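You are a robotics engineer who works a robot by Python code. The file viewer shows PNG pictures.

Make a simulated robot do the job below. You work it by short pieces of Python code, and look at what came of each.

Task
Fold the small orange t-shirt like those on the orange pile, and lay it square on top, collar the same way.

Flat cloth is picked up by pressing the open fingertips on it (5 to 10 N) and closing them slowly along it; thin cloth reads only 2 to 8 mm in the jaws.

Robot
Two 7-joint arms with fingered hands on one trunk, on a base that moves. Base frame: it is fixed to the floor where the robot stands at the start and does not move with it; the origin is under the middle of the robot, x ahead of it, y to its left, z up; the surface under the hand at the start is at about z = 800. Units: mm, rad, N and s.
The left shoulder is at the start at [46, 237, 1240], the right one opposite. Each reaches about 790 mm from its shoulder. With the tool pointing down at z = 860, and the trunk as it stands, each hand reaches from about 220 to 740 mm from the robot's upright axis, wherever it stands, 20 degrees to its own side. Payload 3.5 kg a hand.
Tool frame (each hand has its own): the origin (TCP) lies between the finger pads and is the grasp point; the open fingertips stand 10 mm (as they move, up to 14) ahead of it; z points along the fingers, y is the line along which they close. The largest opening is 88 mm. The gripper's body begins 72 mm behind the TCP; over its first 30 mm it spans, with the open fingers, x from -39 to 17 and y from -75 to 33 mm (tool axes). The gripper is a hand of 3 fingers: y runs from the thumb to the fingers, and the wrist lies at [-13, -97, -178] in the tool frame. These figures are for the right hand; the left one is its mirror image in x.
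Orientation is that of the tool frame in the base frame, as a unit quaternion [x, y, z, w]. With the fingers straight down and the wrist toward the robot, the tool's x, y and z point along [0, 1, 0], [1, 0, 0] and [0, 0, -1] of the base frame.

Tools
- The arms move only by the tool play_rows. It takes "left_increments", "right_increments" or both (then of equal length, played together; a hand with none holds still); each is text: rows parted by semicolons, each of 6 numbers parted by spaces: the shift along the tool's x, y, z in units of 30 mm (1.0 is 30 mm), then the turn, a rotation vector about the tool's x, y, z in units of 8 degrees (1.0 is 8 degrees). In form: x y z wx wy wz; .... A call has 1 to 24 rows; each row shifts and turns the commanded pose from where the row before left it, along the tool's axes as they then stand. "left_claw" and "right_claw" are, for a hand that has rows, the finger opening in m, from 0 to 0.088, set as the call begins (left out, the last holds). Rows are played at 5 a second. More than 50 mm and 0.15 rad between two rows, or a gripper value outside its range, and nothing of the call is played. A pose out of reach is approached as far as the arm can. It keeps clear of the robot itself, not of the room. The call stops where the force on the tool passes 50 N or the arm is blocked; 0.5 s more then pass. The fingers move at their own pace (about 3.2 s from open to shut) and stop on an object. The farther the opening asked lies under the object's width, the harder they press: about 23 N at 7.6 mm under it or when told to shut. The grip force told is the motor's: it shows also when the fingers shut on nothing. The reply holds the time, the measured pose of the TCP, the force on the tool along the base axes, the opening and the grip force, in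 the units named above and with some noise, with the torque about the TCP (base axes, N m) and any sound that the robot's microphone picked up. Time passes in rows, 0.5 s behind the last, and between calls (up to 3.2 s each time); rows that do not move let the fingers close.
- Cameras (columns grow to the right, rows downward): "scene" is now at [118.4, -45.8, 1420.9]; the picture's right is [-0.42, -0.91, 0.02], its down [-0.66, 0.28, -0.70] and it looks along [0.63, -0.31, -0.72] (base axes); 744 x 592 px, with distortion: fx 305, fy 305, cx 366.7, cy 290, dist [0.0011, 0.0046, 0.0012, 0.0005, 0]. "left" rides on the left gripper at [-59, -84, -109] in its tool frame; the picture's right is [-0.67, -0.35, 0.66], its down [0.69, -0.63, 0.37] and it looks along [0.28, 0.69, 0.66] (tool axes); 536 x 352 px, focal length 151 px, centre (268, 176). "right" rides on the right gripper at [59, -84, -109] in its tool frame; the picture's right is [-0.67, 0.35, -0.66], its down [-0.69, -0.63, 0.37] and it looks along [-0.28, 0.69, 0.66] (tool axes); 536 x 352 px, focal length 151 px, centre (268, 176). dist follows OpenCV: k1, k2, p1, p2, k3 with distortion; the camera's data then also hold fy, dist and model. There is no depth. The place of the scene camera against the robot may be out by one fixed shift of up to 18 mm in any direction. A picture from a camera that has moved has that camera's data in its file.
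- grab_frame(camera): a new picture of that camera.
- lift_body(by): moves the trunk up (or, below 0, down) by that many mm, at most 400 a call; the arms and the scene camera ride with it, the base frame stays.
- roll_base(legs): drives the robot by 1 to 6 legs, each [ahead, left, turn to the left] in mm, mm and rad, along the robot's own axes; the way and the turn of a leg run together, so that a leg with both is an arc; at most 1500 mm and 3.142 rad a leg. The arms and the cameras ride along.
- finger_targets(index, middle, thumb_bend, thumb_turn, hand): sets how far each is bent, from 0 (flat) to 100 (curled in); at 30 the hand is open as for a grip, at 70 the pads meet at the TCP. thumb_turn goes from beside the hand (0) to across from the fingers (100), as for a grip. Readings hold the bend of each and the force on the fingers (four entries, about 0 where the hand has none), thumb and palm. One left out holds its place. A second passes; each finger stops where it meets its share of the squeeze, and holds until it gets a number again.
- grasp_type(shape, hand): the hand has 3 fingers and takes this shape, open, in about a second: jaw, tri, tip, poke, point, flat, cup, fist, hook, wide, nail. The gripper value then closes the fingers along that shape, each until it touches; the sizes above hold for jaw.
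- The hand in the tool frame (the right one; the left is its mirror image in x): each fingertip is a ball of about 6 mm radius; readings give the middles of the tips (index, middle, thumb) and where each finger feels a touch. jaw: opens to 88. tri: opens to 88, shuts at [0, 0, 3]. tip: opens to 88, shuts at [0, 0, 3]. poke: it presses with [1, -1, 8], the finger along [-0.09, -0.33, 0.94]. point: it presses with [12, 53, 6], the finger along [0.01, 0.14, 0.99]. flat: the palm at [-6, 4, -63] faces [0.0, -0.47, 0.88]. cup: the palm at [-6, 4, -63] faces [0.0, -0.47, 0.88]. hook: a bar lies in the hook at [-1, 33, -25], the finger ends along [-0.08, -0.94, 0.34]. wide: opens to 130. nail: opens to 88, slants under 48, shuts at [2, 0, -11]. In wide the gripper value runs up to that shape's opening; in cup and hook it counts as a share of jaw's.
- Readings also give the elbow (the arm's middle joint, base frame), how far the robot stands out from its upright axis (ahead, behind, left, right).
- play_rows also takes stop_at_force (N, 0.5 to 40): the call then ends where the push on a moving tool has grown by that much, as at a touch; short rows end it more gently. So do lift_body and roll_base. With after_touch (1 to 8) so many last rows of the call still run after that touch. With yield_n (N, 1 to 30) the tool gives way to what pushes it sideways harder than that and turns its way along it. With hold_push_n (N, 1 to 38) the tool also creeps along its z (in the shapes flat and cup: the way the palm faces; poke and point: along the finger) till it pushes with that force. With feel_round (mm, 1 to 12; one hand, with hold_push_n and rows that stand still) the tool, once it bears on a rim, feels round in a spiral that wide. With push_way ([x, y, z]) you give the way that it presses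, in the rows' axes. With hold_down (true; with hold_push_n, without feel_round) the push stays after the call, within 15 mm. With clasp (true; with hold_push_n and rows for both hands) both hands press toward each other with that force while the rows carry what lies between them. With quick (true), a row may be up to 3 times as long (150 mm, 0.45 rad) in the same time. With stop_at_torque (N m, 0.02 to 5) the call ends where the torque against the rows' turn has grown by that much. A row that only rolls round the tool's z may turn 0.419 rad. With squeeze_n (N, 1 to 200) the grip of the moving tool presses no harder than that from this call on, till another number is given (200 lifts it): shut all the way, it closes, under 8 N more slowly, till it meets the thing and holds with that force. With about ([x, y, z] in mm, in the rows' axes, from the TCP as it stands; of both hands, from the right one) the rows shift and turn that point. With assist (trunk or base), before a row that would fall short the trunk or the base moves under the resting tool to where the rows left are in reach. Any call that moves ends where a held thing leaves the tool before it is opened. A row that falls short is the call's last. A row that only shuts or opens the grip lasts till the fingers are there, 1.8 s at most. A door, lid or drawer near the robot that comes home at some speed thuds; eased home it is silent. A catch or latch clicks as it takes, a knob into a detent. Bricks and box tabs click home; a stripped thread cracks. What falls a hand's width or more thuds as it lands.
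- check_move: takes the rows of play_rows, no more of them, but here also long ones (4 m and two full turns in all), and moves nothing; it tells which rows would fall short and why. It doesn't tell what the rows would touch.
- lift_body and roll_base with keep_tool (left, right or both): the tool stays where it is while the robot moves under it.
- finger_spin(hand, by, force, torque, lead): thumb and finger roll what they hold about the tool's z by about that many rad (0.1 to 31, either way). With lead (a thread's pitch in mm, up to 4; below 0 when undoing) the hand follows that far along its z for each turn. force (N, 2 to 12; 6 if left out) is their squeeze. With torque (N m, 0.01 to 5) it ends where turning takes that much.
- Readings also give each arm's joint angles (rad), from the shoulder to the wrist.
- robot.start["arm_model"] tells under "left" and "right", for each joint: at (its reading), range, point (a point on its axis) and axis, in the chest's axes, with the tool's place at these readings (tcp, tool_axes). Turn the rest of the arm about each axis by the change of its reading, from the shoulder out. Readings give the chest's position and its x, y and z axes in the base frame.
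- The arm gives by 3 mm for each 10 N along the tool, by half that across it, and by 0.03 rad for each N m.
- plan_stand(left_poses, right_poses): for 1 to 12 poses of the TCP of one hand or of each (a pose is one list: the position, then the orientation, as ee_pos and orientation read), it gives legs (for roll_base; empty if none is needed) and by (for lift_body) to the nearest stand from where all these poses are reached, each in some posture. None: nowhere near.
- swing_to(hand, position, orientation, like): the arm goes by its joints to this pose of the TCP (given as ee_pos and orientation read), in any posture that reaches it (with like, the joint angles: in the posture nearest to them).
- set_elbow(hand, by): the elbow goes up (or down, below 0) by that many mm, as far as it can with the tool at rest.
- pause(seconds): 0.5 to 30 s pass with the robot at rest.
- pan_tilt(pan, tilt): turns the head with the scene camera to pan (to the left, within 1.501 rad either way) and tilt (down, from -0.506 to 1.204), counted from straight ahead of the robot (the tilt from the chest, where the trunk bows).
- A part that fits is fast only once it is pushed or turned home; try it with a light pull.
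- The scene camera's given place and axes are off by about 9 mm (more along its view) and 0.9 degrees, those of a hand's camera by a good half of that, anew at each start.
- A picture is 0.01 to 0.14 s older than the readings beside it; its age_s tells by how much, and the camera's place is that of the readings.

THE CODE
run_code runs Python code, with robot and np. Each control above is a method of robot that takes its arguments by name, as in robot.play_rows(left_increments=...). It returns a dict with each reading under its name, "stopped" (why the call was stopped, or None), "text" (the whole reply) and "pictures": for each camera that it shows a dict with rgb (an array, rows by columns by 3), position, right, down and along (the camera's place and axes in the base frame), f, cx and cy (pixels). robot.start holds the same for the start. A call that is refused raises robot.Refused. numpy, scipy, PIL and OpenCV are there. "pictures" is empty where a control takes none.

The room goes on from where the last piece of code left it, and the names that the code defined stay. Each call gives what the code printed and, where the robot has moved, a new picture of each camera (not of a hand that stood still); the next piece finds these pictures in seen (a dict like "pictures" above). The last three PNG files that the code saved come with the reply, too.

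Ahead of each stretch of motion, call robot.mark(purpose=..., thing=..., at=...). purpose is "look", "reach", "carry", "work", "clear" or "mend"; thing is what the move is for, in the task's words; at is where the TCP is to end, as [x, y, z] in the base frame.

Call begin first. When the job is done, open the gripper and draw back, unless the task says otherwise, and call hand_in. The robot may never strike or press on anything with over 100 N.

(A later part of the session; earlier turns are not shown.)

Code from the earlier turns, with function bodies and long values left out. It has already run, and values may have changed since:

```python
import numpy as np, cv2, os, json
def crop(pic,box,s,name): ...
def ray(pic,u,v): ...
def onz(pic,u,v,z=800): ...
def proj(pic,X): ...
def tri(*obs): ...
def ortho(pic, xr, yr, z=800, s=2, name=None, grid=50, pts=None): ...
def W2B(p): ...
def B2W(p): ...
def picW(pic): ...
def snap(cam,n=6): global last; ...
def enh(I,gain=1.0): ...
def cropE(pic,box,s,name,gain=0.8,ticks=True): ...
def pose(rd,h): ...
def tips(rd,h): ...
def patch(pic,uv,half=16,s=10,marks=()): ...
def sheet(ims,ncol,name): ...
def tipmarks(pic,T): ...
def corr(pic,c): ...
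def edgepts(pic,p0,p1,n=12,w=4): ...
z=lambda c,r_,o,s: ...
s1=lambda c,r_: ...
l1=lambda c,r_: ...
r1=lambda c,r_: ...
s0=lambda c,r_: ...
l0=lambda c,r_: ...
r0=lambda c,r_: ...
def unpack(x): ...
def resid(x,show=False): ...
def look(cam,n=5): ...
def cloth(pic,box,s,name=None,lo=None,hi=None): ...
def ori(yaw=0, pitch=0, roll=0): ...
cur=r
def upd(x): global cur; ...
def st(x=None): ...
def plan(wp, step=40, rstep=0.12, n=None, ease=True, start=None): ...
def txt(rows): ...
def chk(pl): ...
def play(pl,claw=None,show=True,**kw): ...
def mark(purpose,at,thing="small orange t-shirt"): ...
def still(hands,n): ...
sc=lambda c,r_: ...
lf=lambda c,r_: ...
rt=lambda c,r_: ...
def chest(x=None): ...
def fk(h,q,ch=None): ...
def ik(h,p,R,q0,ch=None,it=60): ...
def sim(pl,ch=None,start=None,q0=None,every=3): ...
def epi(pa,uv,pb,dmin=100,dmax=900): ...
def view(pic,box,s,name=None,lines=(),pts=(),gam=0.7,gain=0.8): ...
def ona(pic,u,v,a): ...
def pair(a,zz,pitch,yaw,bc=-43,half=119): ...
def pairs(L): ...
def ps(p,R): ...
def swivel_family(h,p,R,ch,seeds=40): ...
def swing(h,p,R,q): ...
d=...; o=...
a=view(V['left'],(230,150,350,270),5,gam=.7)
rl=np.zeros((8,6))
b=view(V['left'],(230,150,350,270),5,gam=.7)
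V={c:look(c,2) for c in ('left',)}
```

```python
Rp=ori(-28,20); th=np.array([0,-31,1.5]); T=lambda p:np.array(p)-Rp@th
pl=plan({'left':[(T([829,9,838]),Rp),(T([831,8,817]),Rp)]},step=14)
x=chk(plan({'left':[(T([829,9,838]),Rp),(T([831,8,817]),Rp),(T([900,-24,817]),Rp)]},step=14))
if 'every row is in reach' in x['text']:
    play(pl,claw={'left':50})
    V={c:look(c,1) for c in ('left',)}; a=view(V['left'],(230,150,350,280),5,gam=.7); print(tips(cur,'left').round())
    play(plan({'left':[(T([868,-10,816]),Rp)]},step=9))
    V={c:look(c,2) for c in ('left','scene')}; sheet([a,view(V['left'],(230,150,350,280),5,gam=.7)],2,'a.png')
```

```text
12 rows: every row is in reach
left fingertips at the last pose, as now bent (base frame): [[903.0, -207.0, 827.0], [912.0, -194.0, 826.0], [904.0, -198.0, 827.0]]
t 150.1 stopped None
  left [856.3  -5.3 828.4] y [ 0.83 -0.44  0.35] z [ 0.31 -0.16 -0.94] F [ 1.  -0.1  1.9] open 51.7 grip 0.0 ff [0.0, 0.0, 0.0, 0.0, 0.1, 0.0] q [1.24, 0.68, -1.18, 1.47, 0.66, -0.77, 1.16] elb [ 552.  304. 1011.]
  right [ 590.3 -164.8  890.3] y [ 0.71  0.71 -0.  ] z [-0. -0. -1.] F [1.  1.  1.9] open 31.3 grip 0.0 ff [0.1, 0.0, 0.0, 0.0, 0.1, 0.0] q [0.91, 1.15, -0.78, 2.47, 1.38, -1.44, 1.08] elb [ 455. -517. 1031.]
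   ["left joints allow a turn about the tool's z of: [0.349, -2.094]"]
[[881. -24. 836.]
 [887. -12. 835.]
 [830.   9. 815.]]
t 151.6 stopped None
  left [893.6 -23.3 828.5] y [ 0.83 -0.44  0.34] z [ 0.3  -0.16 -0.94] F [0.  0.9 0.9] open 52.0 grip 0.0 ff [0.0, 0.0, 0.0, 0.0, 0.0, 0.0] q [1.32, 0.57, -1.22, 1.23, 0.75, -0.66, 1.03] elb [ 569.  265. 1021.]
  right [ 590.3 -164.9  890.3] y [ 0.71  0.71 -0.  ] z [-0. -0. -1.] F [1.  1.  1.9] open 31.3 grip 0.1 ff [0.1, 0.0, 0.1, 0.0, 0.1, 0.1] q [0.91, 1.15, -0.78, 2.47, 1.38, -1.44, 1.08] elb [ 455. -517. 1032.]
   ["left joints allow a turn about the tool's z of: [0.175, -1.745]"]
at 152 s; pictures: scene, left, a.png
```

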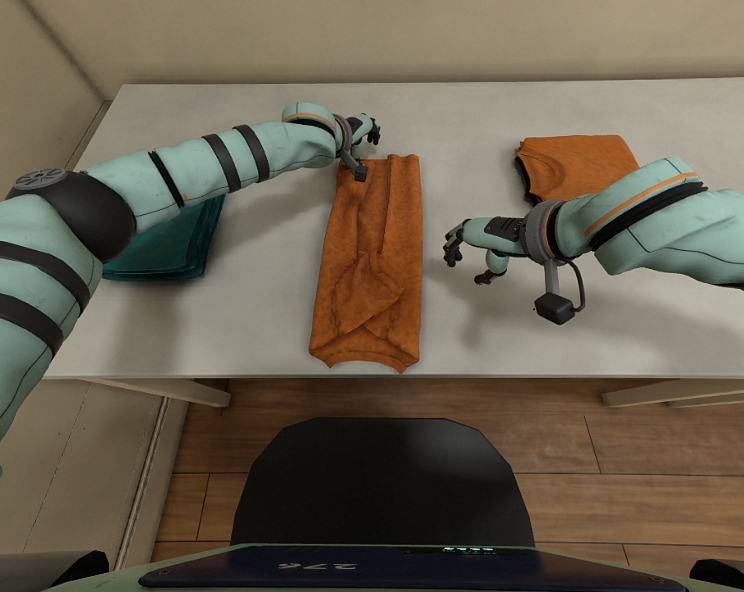

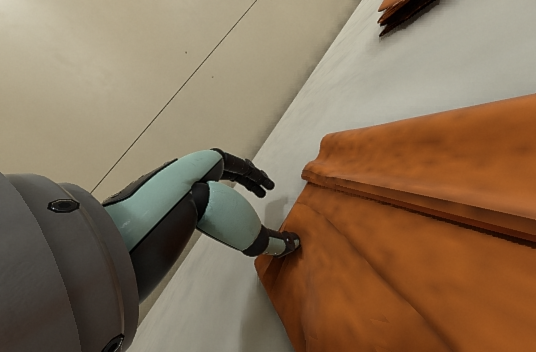

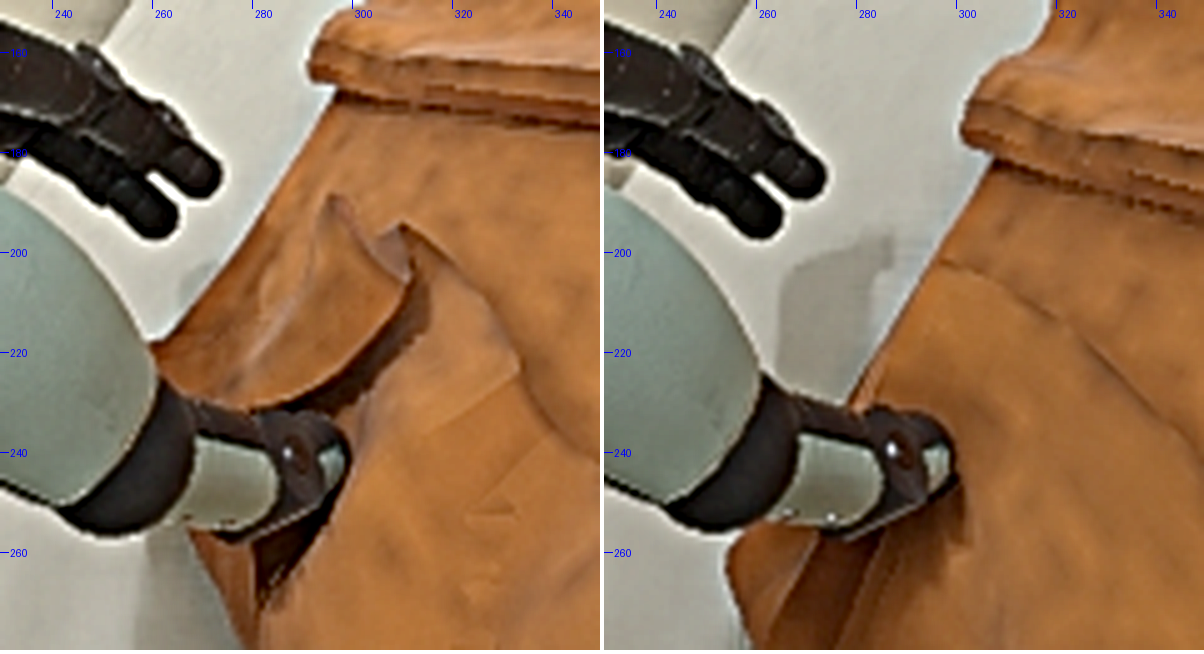

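```python
mark('clear',[880,0,885])
play(plan({'left':[([895,-23,856],None),([870,20,895],ori(-32,10))]},step=22),show=False)
mark('reach',[488,50,815])
upd(robot.roll_base(legs=[[-90,0,0]])); st()
pl=plan({'left':[([640,110,895],ori(-38,4)),([505,100,880],ori(-35,0))],'right':[([498,-155,888],ori(40,0)),([495,-140,880],ori(35,0))]},step=35); x=chk(pl); sim(pl,every=5)
if 'every row is in reach' in x['text']:
    play(pl,claw={'left':36,'right':36})
    V={c:look(c,4) for c in ('left','right','scene')}
    enh(ortho(V['scene'],(430,960),(-200,140),808,2.2,None,50),.8).save('a.png')
    sheet([enh(ortho(V[c],(440,560),(-140,100),808,4,None,20),.8) for c in ('left','right')],1,'b.png')
```

```text
t 155.0 stopped None
  left [778.7  20.6 894.7] y [ 0.84 -0.52  0.17] z [ 0.15 -0.09 -0.98] F [-0.3 -2.   0.8] open 52.0 grip 0.1 ff [0.1, 0.0, 0.0, 0.0, 0.0, 0.0] q [1.51, 0.78, -1.31, 1.39, 1.31, -0.81, 0.79] elb [ 479.  307. 1094.]
  right [ 498.7 -164.8  890.2] y [ 0.71  0.71 -0.01] z [-0.01 -0.   -1.  ] F [ 1.9  0.2 -0.3] open 31.3 grip 0.1 ff [0.1, 0.0, 0.1, 0.0, 0.1, 0.0] q [0.91, 1.15, -0.78, 2.47, 1.38, -1.43, 1.08] elb [ 363. -517. 1032.]
10 rows: every row is in reach
left fingertips at the last pose, as now bent (base frame): [[533.0, -16.0, 876.0], [543.0, -7.0, 876.0], [492.0, 32.0, 877.0]]
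right fingertips at the last pose, as now bent (base frame): [[479.0, -212.0, 877.0], [485.0, -226.0, 877.0], [442.0, -235.0, 878.0]]
left 0 [766.  35. 895.] q [ 1.49  0.84 -1.31  1.45  1.32 -0.82  0.79] margin 1.06 elb [ 475.  322. 1095.] wr [ 668.  112. 1055.] 
left 5 [622. 110. 895.] q [ 1.4   1.27 -1.31  2.08  1.31 -0.89  0.92] margin 0.44 elb [ 398.  425. 1126.] wr [ 545.  185. 1066.] 
left 9 [505. 100. 880.] q [ 1.32  1.34 -1.33  2.5   1.11 -1.17  1.41] margin 0.02 elb [ 378.  441. 1122.] wr [ 433.  166. 1058.] 
right 0 [ 499. -164.  890.] q [ 0.91  1.14 -0.78  2.46  1.37 -1.43  1.08] margin 0.05 elb [ 365. -516. 1030.] wr [ 440. -241. 1068.] 
right 5 [ 498. -153.  887.] q [ 0.94  1.09 -0.83  2.48  1.31 -1.54  1.26] margin 0.03 elb [ 376. -503. 1021.] wr [ 431. -225. 1065.] 
right 9 [ 495. -140.  880.] q [ 0.96  1.01 -0.89  2.48  1.26 -1.65  1.43] margin 0.03 elb [ 389. -487. 1008.] wr [ 423. -206. 1058.] 
t 158.0 stopped None
  left [505.2 100.1 880.2] y [ 0.82 -0.57 -0.  ] z [ 0.  0. -1.] F [-0.5 -0.1 -0.6] open 36.4 grip 0.0 ff [0.1, 0.0, 0.0, 0.1, 0.0, 0.0] q [1.32, 1.35, -1.32, 2.5, 1.12, -1.18, 1.41] elb [ 375.  440. 1123.]
  right [ 494.9 -139.9  880.5] y [0.82 0.57 0.  ] z [ 0.  0. -1.] F [1.8 0.5 1.5] open 36.4 grip 0.1 ff [0.0, 0.1, 0.0, 0.1, 0.1, 0.1] q [0.97, 1.01, -0.89, 2.49, 1.26, -1.67, 1.45] elb [ 389. -487. 1010.]
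   ["left joints allow a turn about the tool's z of: [5.236, 0.0]", "right joints allow a turn about the tool's z of: [0.698, -5.236]"]
at 158 s; pictures: scene, right, left, a.png, b.png
```

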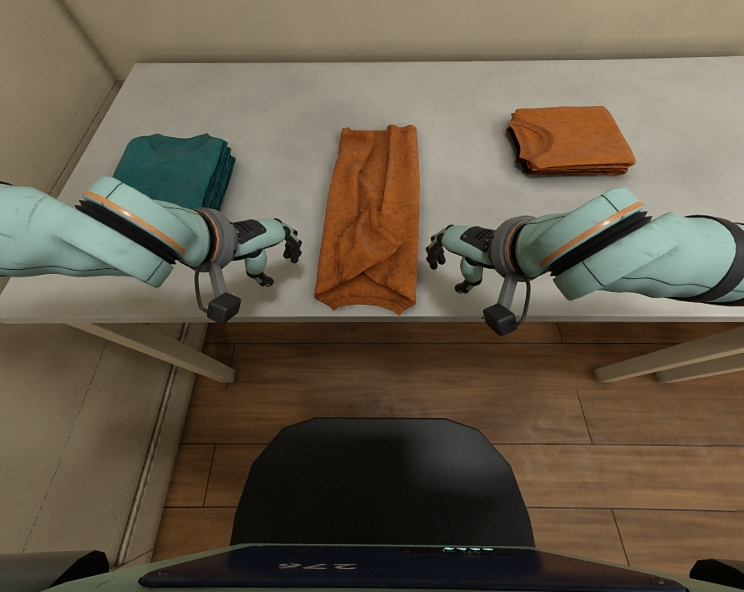

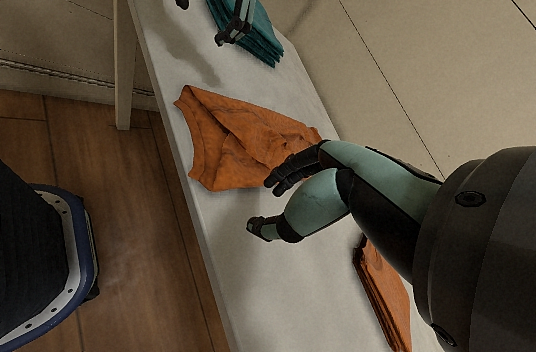

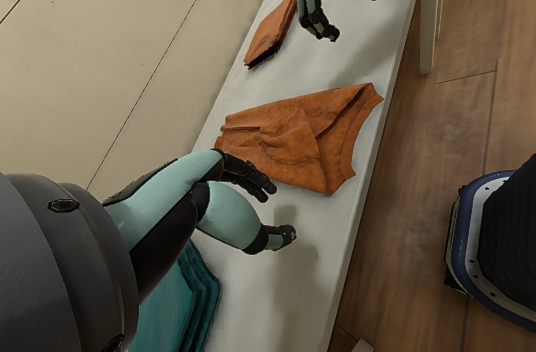

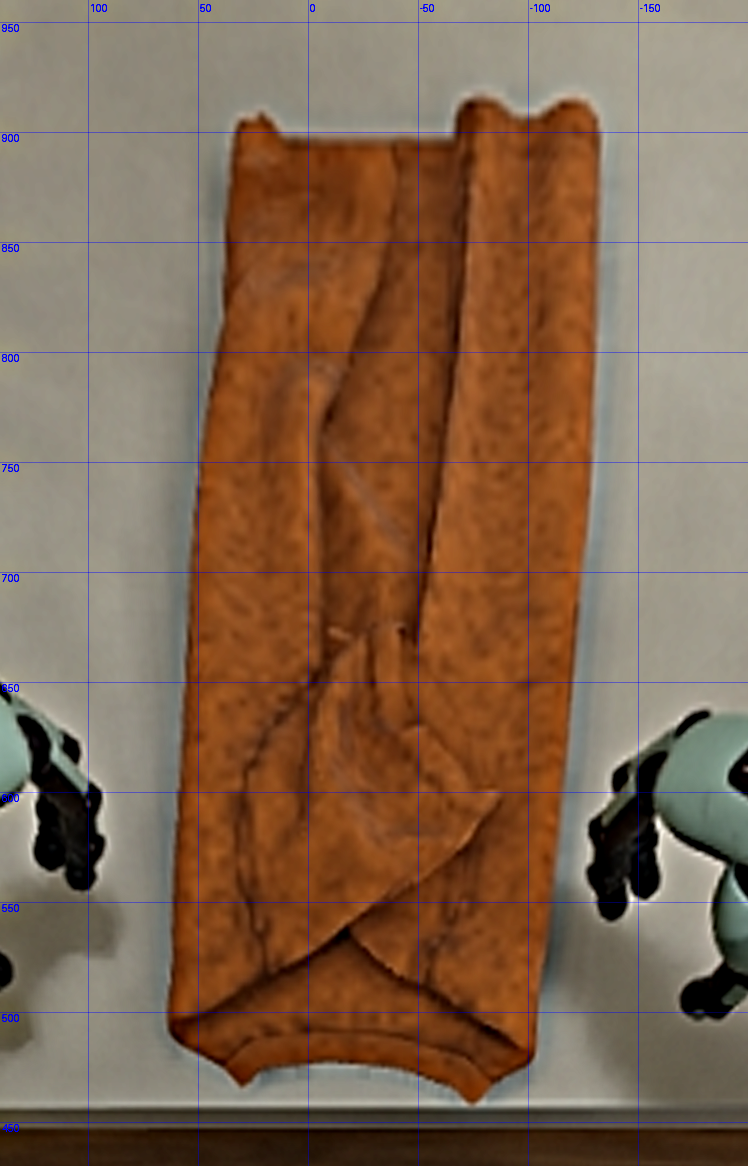

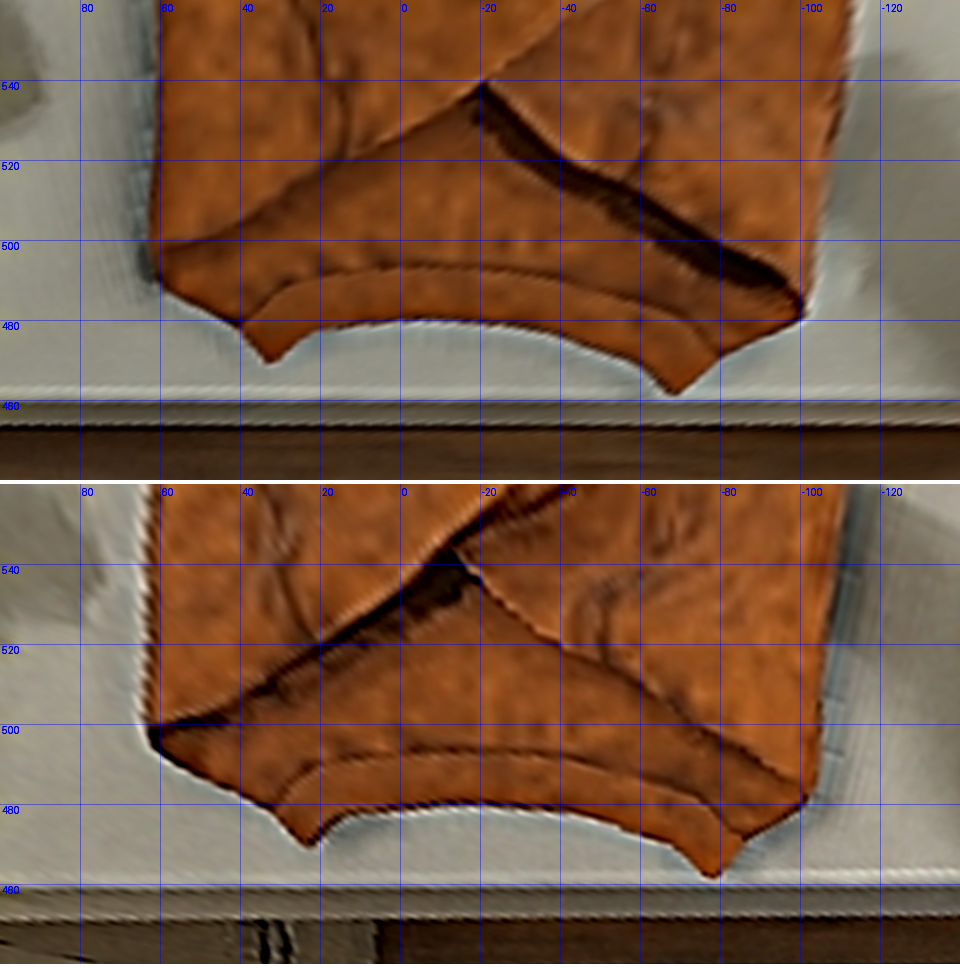

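```python
RL=ori(-35); RR_=ori(32)
pre={'left':[([500,56,850],RL),([499,50,816],RL)],'right':[([491,-96,850],RR_),([490,-90,816],RR_)]}
up={'left':[([530,46,870],RL),([580,42,930],ori(-30)),([630,38,958],ori(-28))],'right':[([521,-88,870],RR_),([571,-92,930],ori(26)),([621,-96,958],ori(22))]}
pl=plan({h:pre[h]+up[h] for h in pre},step=25); x=chk(pl); sim(pl,every=3)
if 'every row is in reach' in x['text']:
    play(plan(pre,step=22),show=False)
    play(still(['left','right'],8),hold_push_n=6)
    V={c:look(c,1) for c in ('left','right')}
    sheet([view(V['left'],(220,130,360,270),5,gam=.7),view(V['right'],(176,130,316,270),5,gam=.7)],2,'a.png')
```

```text
13 rows: every row is in reach
left fingertips at the last pose, as now bent (base frame): [[642.0, -93.0, 955.0], [651.0, -82.0, 955.0], [607.0, -59.0, 956.0]]
right fingertips at the last pose, as now bent (base frame): [[616.0, -194.0, 955.0], [619.0, -209.0, 955.0], [569.0, -210.0, 956.0]]
left 0 [504.  86. 876.] q [ 1.32  1.27 -1.33  2.49  1.1  -1.23  1.47] margin 0.03 elb [ 392.  431. 1111.] wr [ 431.  152. 1054.] 
left 3 [499.  51. 817.] q [ 1.21  1.06 -1.4   2.39  0.9  -1.32  1.58] margin 0.12 elb [ 417.  398. 1053.] wr [427. 116. 995.] 
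left 6 [532.  46. 874.] q [ 1.38  1.1  -1.34  2.35  1.14 -1.29  1.5 ] margin 0.17 elb [ 429.  393. 1098.] wr [ 460.  111. 1051.] 
left 9 [578.  42. 929.] q [ 1.54  1.09 -1.29  2.22  1.37 -1.32  1.46] margin 0.30 elb [ 440.  381. 1135.] wr [ 501.  102. 1107.] 
left 12 [630.  38. 958.] q [ 1.61  1.04 -1.27  2.02  1.49 -1.31  1.33] margin 0.50 elb [ 451.  364. 1149.] wr [ 550.   95. 1136.] 
right 0 [ 494. -126.  876.] q [ 0.98  0.95 -0.93  2.47  1.24 -1.7   1.49] margin 0.04 elb [ 398. -473. 1001.] wr [ 421. -191. 1054.] 
right 3 [490. -90. 817.] q [ 0.91  0.77 -1.07  2.36  0.99 -1.72  1.54] margin 0.16 elb [ 397. -436.  951.] wr [ 415. -152.  995.] 
right 6 [523. -88. 874.] q [ 1.06  0.79 -0.97  2.32  1.23 -1.78  1.55] margin 0.20 elb [ 427. -430.  990.] wr [ 448. -150. 1051.] 
right 9 [569. -92. 929.] q [ 1.22  0.81 -0.89  2.2   1.43 -1.84  1.6 ] margin 0.31 elb [ 451. -421. 1032.] wr [ 488. -146. 1106.] 
right 12 [621. -96. 958.] q [ 1.31  0.79 -0.85  2.02  1.49 -1.83  1.53] margin 0.50 elb [ 463. -409. 1052.] wr [ 536. -144. 1136.] 
t 161.6 stopped None
  left [498.8  49.3 813.6] y [ 0.82 -0.57  0.01] z [ 0.01 -0.   -1.  ] F [0.8 1.3 6.7] open 34.3 grip 0.0 ff [0.0, 0.0, 0.1, 0.1, 0.1, 0.0] q [1.19, 1.05, -1.39, 2.4, 0.88, -1.32, 1.58] elb [ 413.  397. 1048.]
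  right [489.8 -89.7 813.3] y [0.84 0.54 0.01] z [ 0.01 -0.   -1.  ] F [1.1 0.8 5. ] open 36.4 grip 0.0 ff [0.0, 0.0, 0.0, 0.0, 0.1, 0.1] q [0.9, 0.77, -1.08, 2.35, 0.97, -1.72, 1.54] elb [ 395. -436.  949.]
   ["left joints allow a turn about the tool's z of: [0.698, -0.873]", "right joints allow a turn about the tool's z of: [0.698, -5.236]"]
at 162 s; pictures: scene, right, left, a.png
```

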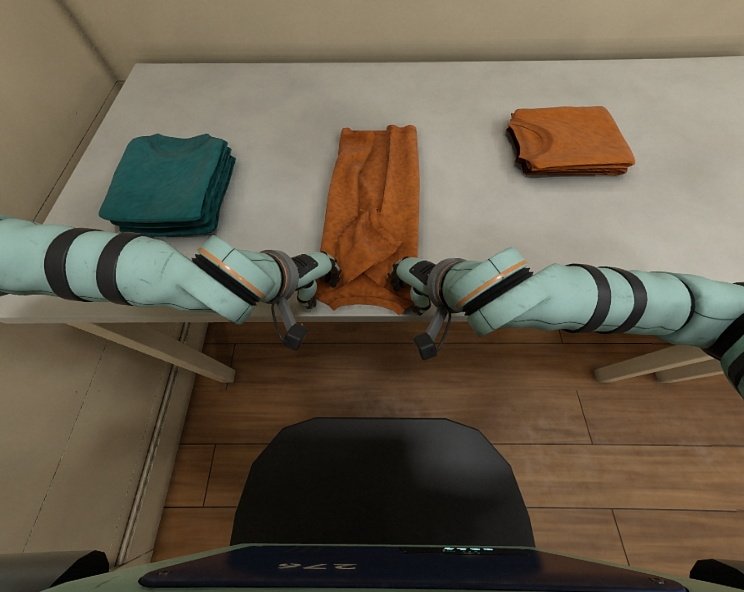

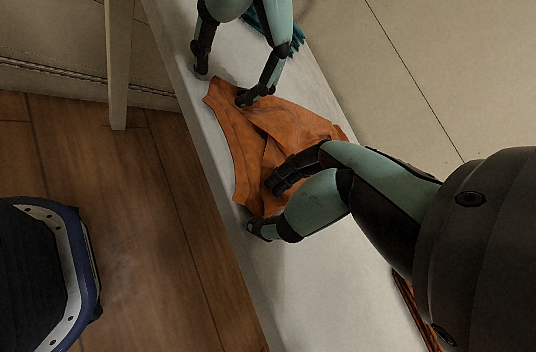

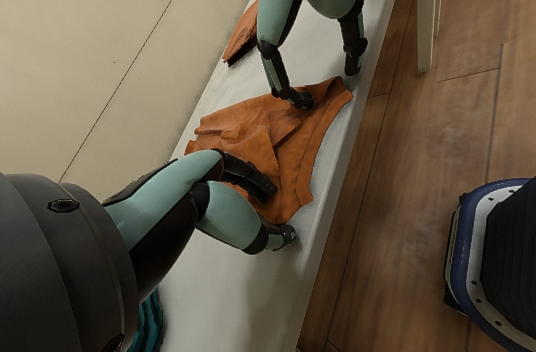

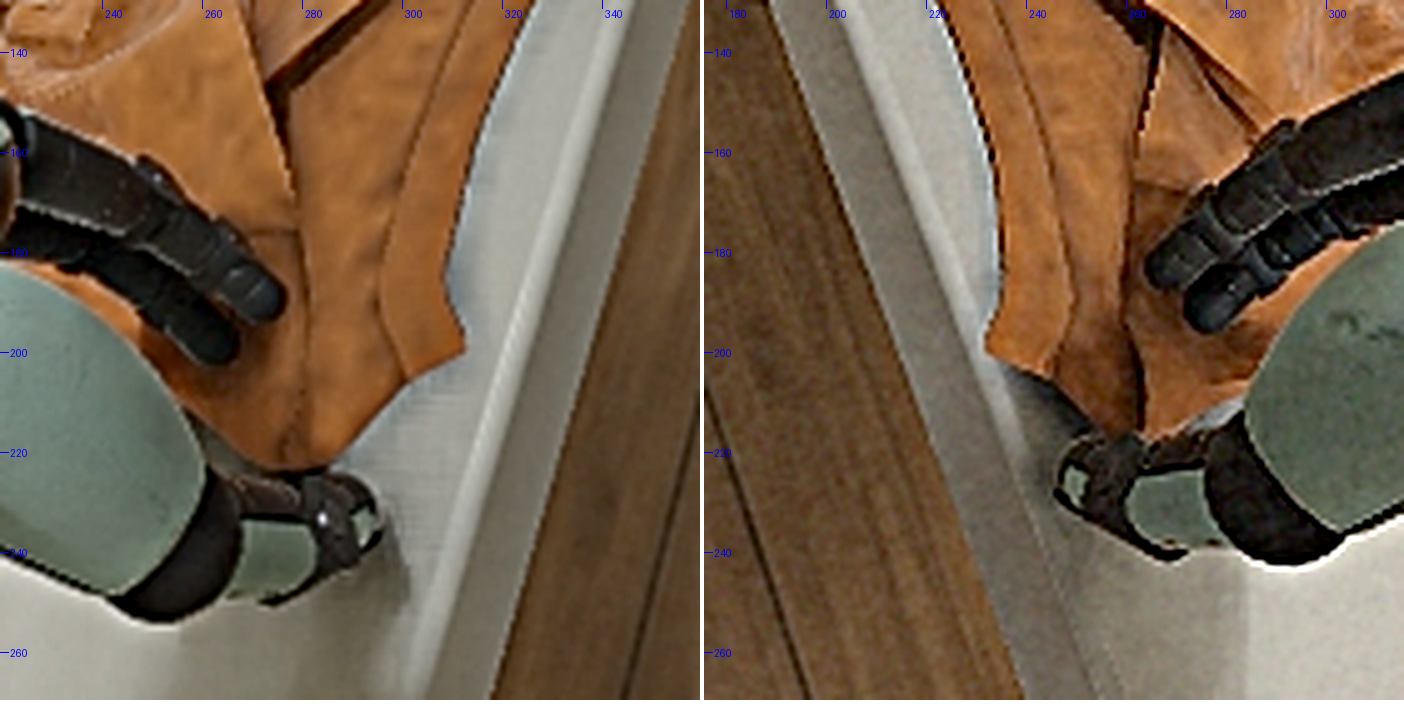

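```python
rl=np.zeros((9,6)); rl[:6,1]=1.2/30
play({'left':rl,'right':rl.copy()},claw={'left':0,'right':0},hold_push_n=6)
mark('work',[884,-116,835])
up={'left':[([528,45,865],RL),([570,44,915],ori(-31))],'right':[([519,-88,865],RR_),([561,-92,915],ori(27))]}
play(plan(up,step=20))
V={c:look(c,2) for c in ('left','right','scene')}
sheet([view(V['left'],(220,60,420,290),3.5,gam=.7),view(V['right'],(116,60,316,290),3.5,gam=.7)],2,'a.png')
```

```text
t 164.0 stopped None
  left [504.7  45.3 813.5] y [ 0.82 -0.57  0.  ] z [ 0.  0. -1.] F [-0.5 -2.7  5.6] open 0.0 grip 23.1 ff [0.1, 0.0, 0.0, 0.0, 0.1, 0.0] q [1.2, 1.04, -1.39, 2.37, 0.9, -1.32, 1.57] elb [ 417.  393. 1048.]
  right [496.8 -86.1 814.1] y [0.84 0.54 0.  ] z [ 0.01 -0.   -1.  ] F [1.  1.5 7.8] open 0.0 grip 22.8 ff [0.0, 0.1, 0.0, 0.0, 0.0, 0.0] q [0.92, 0.76, -1.08, 2.33, 0.99, -1.72, 1.53] elb [ 400. -432.  950.]
   ["left joints allow a turn about the tool's z of: [0.698, -0.873]", "right joints allow a turn about the tool's z of: [0.698, -5.236]"]
t 166.9 stopped None
  left [570.6  44.2 913.1] y [ 0.86 -0.52  0.  ] z [-0.   -0.01 -1.  ] F [-0.6 -0.   1. ] open 0.0 grip 3.0 ff [0.0, 0.0, 0.0, 0.0, 0.0, 0.0] q [1.47, 1.1, -1.27, 2.25, 1.32, -1.31, 1.46] elb [ 433.  387. 1122.]
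  right [560.  -93.2 912.1] y [ 0.9   0.45 -0.  ] z [-0.  0. -1.] F [ 1.4 -0.3  1.8] open 0.0 grip 22.9 ff [0.0, 0.1, 0.1, 0.0, 0.1, 0.1] q [1.18, 0.81, -0.92, 2.24, 1.38, -1.83, 1.61] elb [ 444. -426. 1023.]
   ["left joints allow a turn about the tool's z of: [2.269, -1.047]", "right joints allow a turn about the tool's z of: [0.873, -2.443]"]
at 167 s; pictures: scene, right, left, a.png
```

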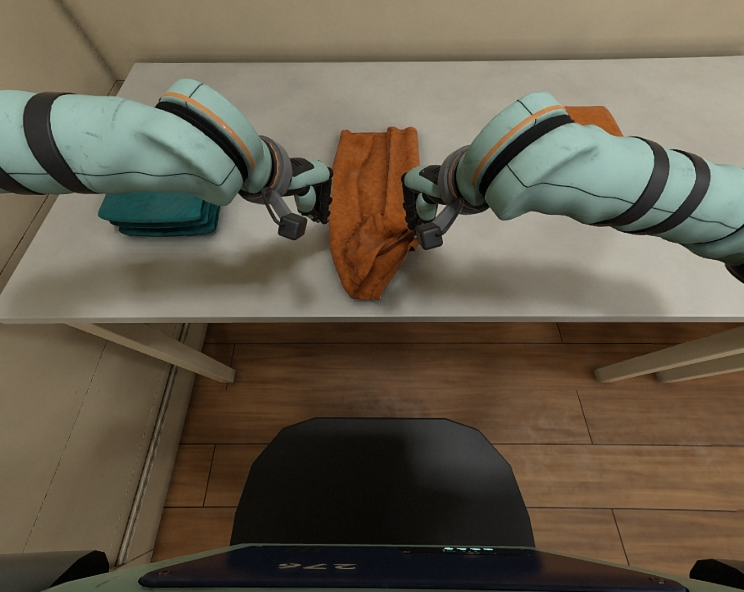

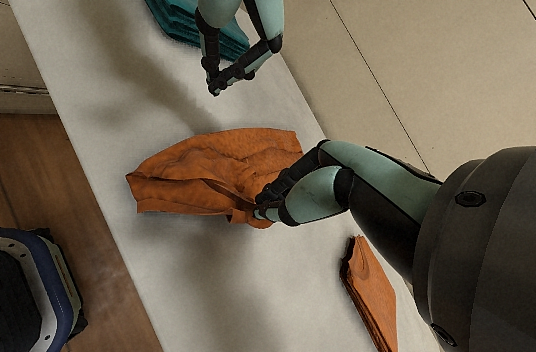

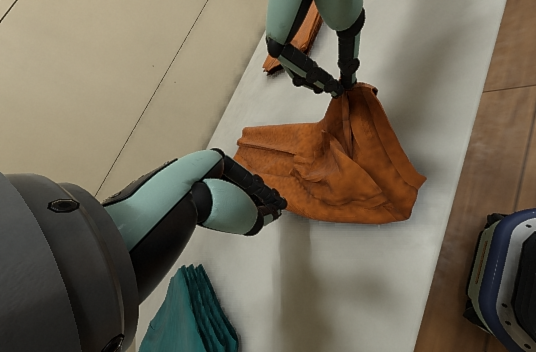

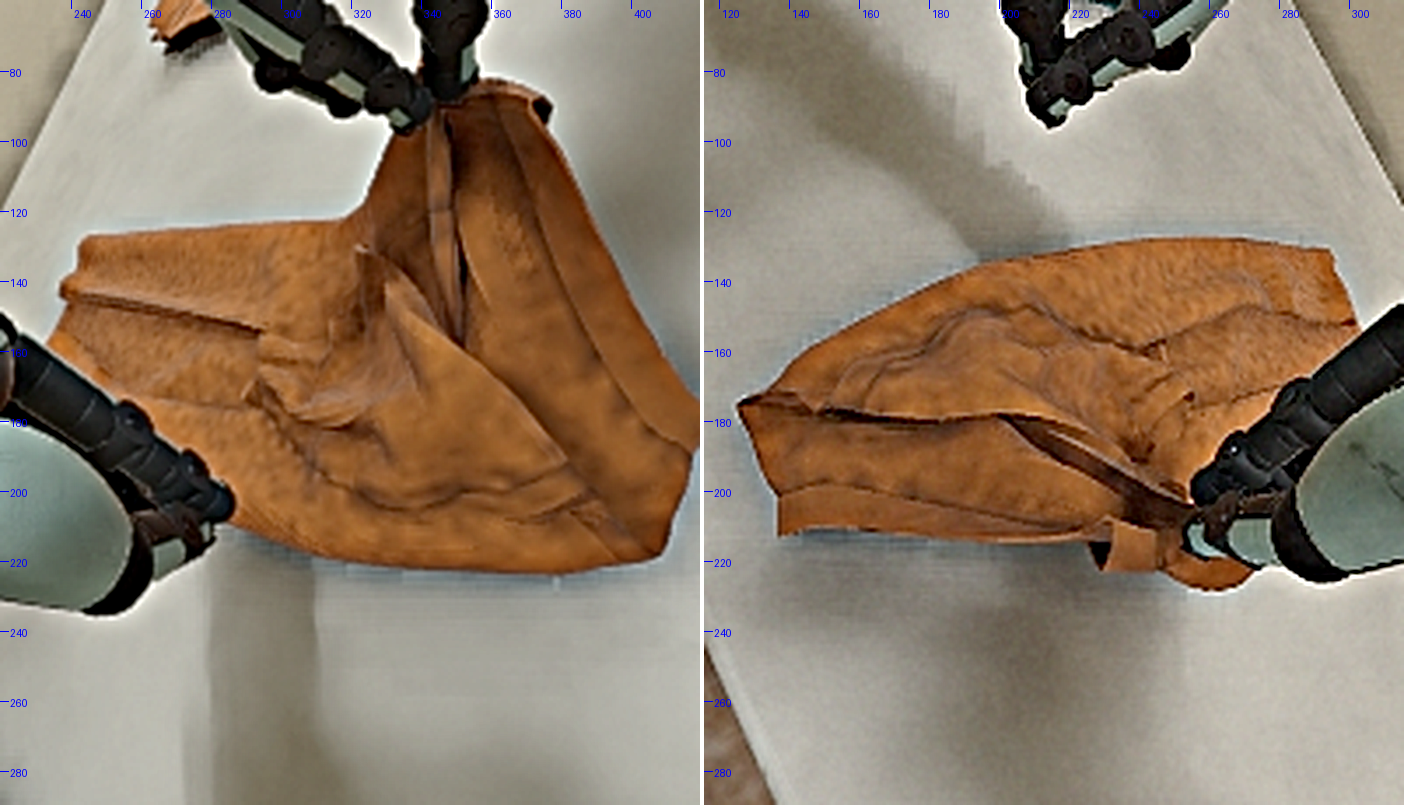

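```python
print([l for l in cur['text'].split('\n') if 'finger' in l or 'bend' in l])
V={c:look(c,4) for c in ('left','right','scene')}
print('corner',tri((V['left'],407,218),(V['right'],126,175)))
print('HPS',tri((V['left'],427,178),(V['right'],137,212)))
view(V['scene'],(300,190,450,320),7,'a.png')
sheet([enh(ortho(V[c],(440,640),(-120,100),810,3.5,None,20),.8) for c in ('left','right')],2,'b.png')
```

```text
['left_finger_force: 3.0', 'left_bend: [70.0, 72.0, 73.0, 100.0]', 'left_finger forces: [0.0, 0.0, 0.0, 0.0, 0.0, 0.0]', 'left_fingertips: [[-7.1, 2.6, 3.1], [10.6, 0.3, 1.8], [1.1, -0.8, 0.2]]', 'right_finger_force: 22.9', 'right_bend: [71.0, 70.0, 70.0, 100.0]', 'right_finger forces: [0.0, 0.1, 0.1, 0.0, 0.1, 0.1]', 'right_fingertips: [[5.3, 0.1, 2.3], [-10.0, 3.0, 5.1], [-0.1, -11.2, 3.6]]']
corner (array([489.6,  -0.1, 806.9]), [0.1, 0.1])
HPS (array([484. , -44.2, 814.7]), [0.5, 0.5])
at 167 s; pictures: a.png, b.png
```

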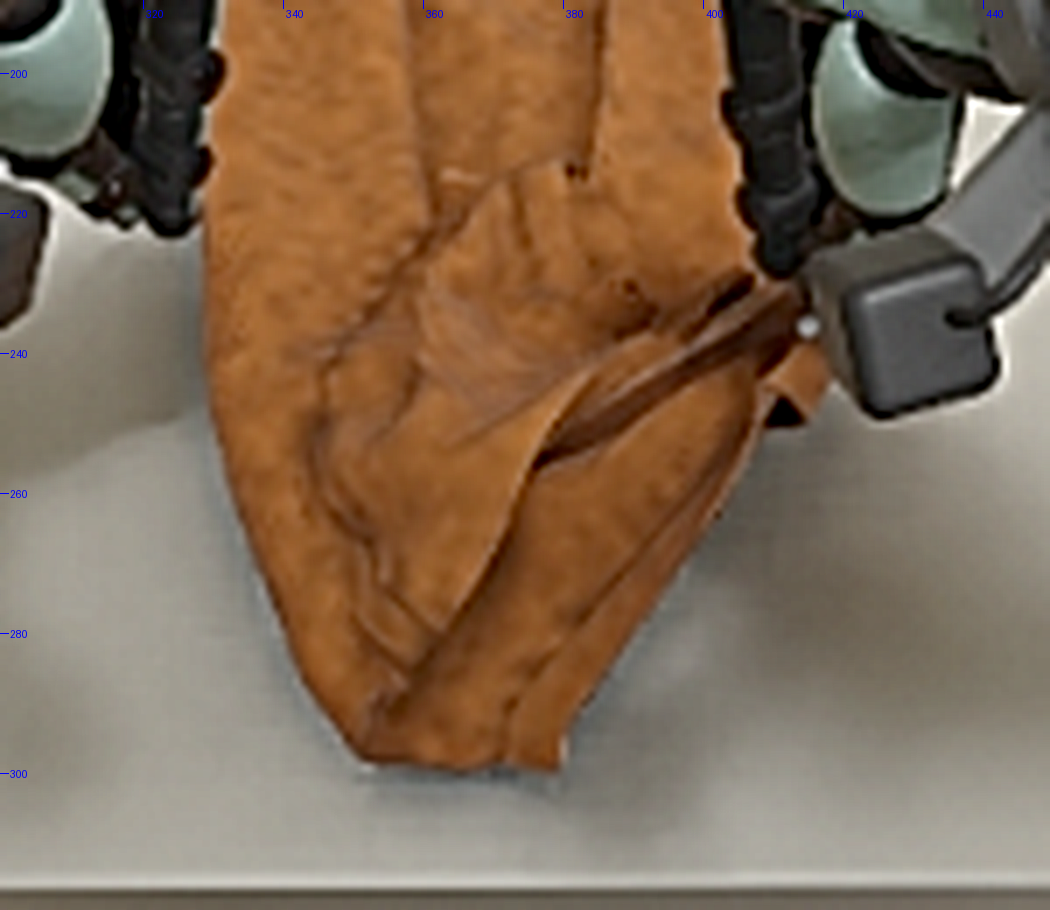

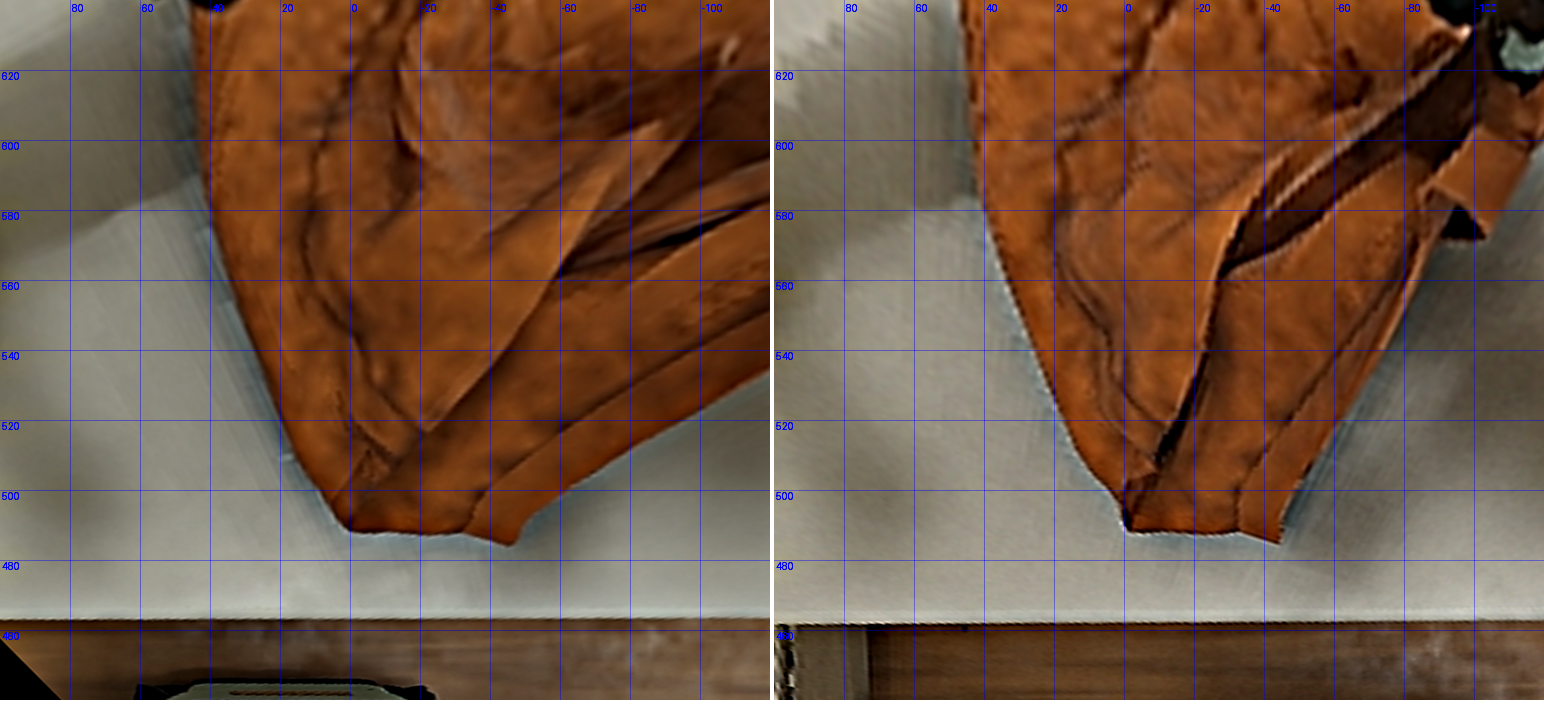

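```python
RL=ori(-20)
pre={'left':[([520,5,875],ori(-24)),([506,-5,840],RL),([506,-5,816],RL)]}
pl=plan(pre,step=18); x=chk(pl)
if 'every row is in reach' in x['text']:
    mark('mend',[506,-5,813]); play(pl,claw={'left':40},show=False)
    play(still(['left'],8),hold_push_n=6)
    V={c:look(c,1) for c in ('left','right')}
    sheet([view(V['left'],(220,130,360,270),5,gam=.7),view(V['right'],(70,110,210,250),5,gam=.7)],2,'a.png')
```

```text
9 rows: every row is in reach
left fingertips at the last pose, as now bent (base frame): [[495.0, -101.0, 813.0], [502.0, -85.0, 814.0], [498.0, -93.0, 816.0]]
t 170.8 stopped None
  left [506.6  -4.8 813.2] y [ 0.94 -0.34  0.  ] z [ 0.  0. -1.] F [ 0.4 -0.5  4.1] open 40.5 grip 0.2 ff [0.0, 0.0, 0.1, 0.0, 0.0, 0.0] q [1.35, 0.77, -1.5, 2.3, 1.02, -1.71, 2.11] elb [ 466.  319. 1043.]
  right [559.8 -93.5 912. ] y [ 0.9   0.45 -0.  ] z [-0.  0. -1.] F [1.7 0.1 1.3] open 0.0 grip 23.0 ff [0.1, 0.0, 0.0, 0.0, 0.1, 0.0] q [1.18, 0.81, -0.92, 2.24, 1.38, -1.83, 1.61] elb [ 444. -426. 1023.]
   ["left joints allow a turn about the tool's z of: [1.047, -0.524]"]
at 171 s; pictures: scene, left, a.png
```

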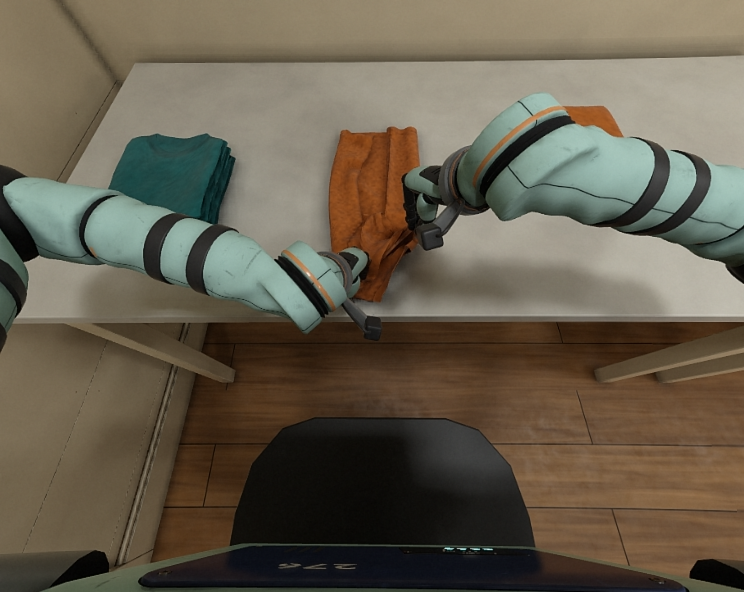

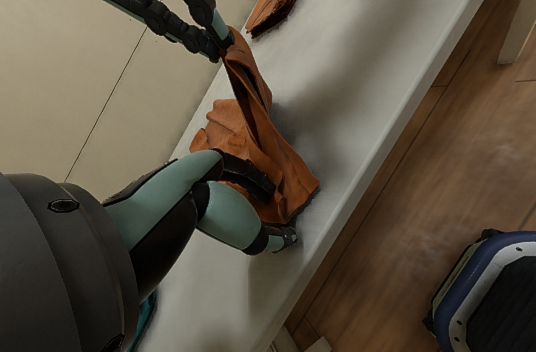

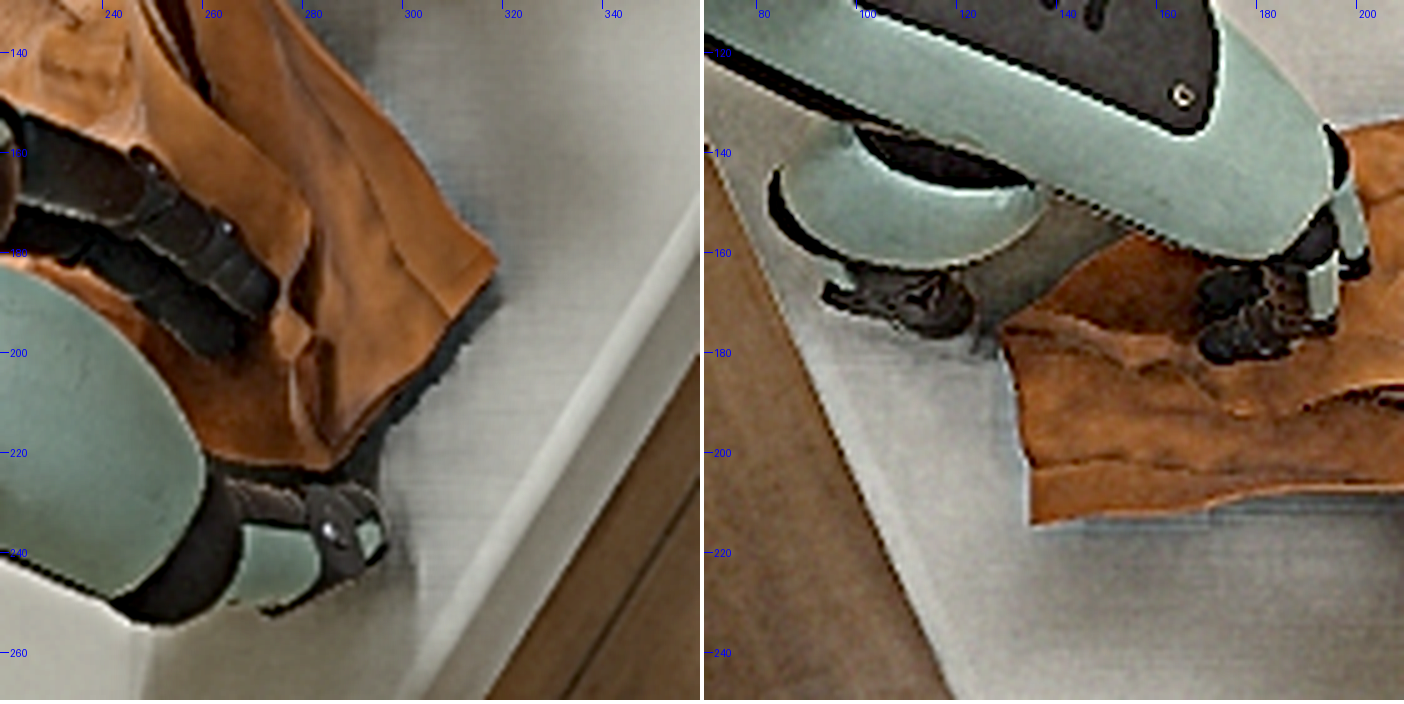

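```python
rl=np.zeros((11,6)); rl[:6,1]=0.8/30
play({'left':rl},claw={'left':0},hold_push_n=6,squeeze_n=13)
print([l for l in cur['text'].split('\n') if 'left_finger' in l or 'left_bend' in l])
V={c:look(c,1) for c in ('left','right')}
a=[view(V['left'],(220,130,360,270),4,gam=.7),view(V['right'],(90,110,230,250),4,gam=.7)]
play(plan({'left':[([520,8,848],ori(-24))]},step=12))
print([l for l in cur['text'].split('\n') if 'left_finger' in l or 'left_bend' in l])
V={c:look(c,1) for c in ('left','right')}
sheet(a+[view(V['left'],(220,130,360,270),4,gam=.7),view(V['right'],(90,80,230,220),4,gam=.7)],2,'a.png')
```

```text
t 175.2 stopped None
  left [510.1  -6.1 813.3] y [ 0.94 -0.34 -0.  ] z [ 0.  0. -1.] F [-0.9  0.4  6.6] open 0.0 grip 12.7 ff [0.0, 0.0, 0.0, 0.0, 0.1, 0.0] q [1.35, 0.77, -1.49, 2.28, 1.02, -1.69, 2.1] elb [ 466.  318. 1044.]
  right [559.5 -93.4 912.3] y [ 0.9   0.45 -0.  ] z [-0.  0. -1.] F [1.5 0.1 1.3] open 0.0 grip 23.0 ff [0.0, 0.0, 0.1, 0.0, 0.0, 0.0] q [1.18, 0.81, -0.92, 2.24, 1.38, -1.83, 1.61] elb [ 444. -426. 1023.]
   ["left joints allow a turn about the tool's z of: [1.047, -0.524]"]
['left_finger_force: 12.7', 'left_bend: [68.0, 71.0, 70.0, 100.0]', 'left_finger forces: [0.0, 0.0, 0.0, 0.0, 0.1, 0.0]', 'left_fingertips: [[-5.6, 2.9, 3.9], [10.8, 2.9, 3.3], [-0.2, -9.3, 3.4]]']
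t 176.6 stopped None
  left [520.4   8.4 846.2] y [ 0.92 -0.4  -0.  ] z [-0.  0. -1.] F [ 1.2 -0.9 -0.7] open 0.0 grip 13.0 ff [0.0, 0.0, 0.0, 0.1, 0.1, 0.0] q [1.41, 0.88, -1.44, 2.33, 1.09, -1.59, 1.95] elb [ 461.  340. 1074.]
  right [559.9 -93.4 912.2] y [ 0.9   0.45 -0.  ] z [-0.  0. -1.] F [ 0.6 -0.2  1.1] open 0.0 grip 23.0 ff [0.0, 0.0, 0.0, 0.0, 0.0, 0.1] q [1.19, 0.81, -0.92, 2.24, 1.38, -1.83, 1.61] elb [ 444. -426. 1023.]
   ["left joints allow a turn about the tool's z of: [3.142, -0.698]"]
['left_finger_force: 13.0', 'left_bend: [68.0, 71.0, 70.0, 100.0]', 'left_finger forces: [0.0, 0.0, 0.0, 0.1, 0.1, 0.0]', 'left_fingertips: [[-5.6, 2.9, 3.9], [10.8, 2.9, 3.3], [-0.2, -9.3, 3.4]]']
at 177 s; pictures: scene, left, a.png
```

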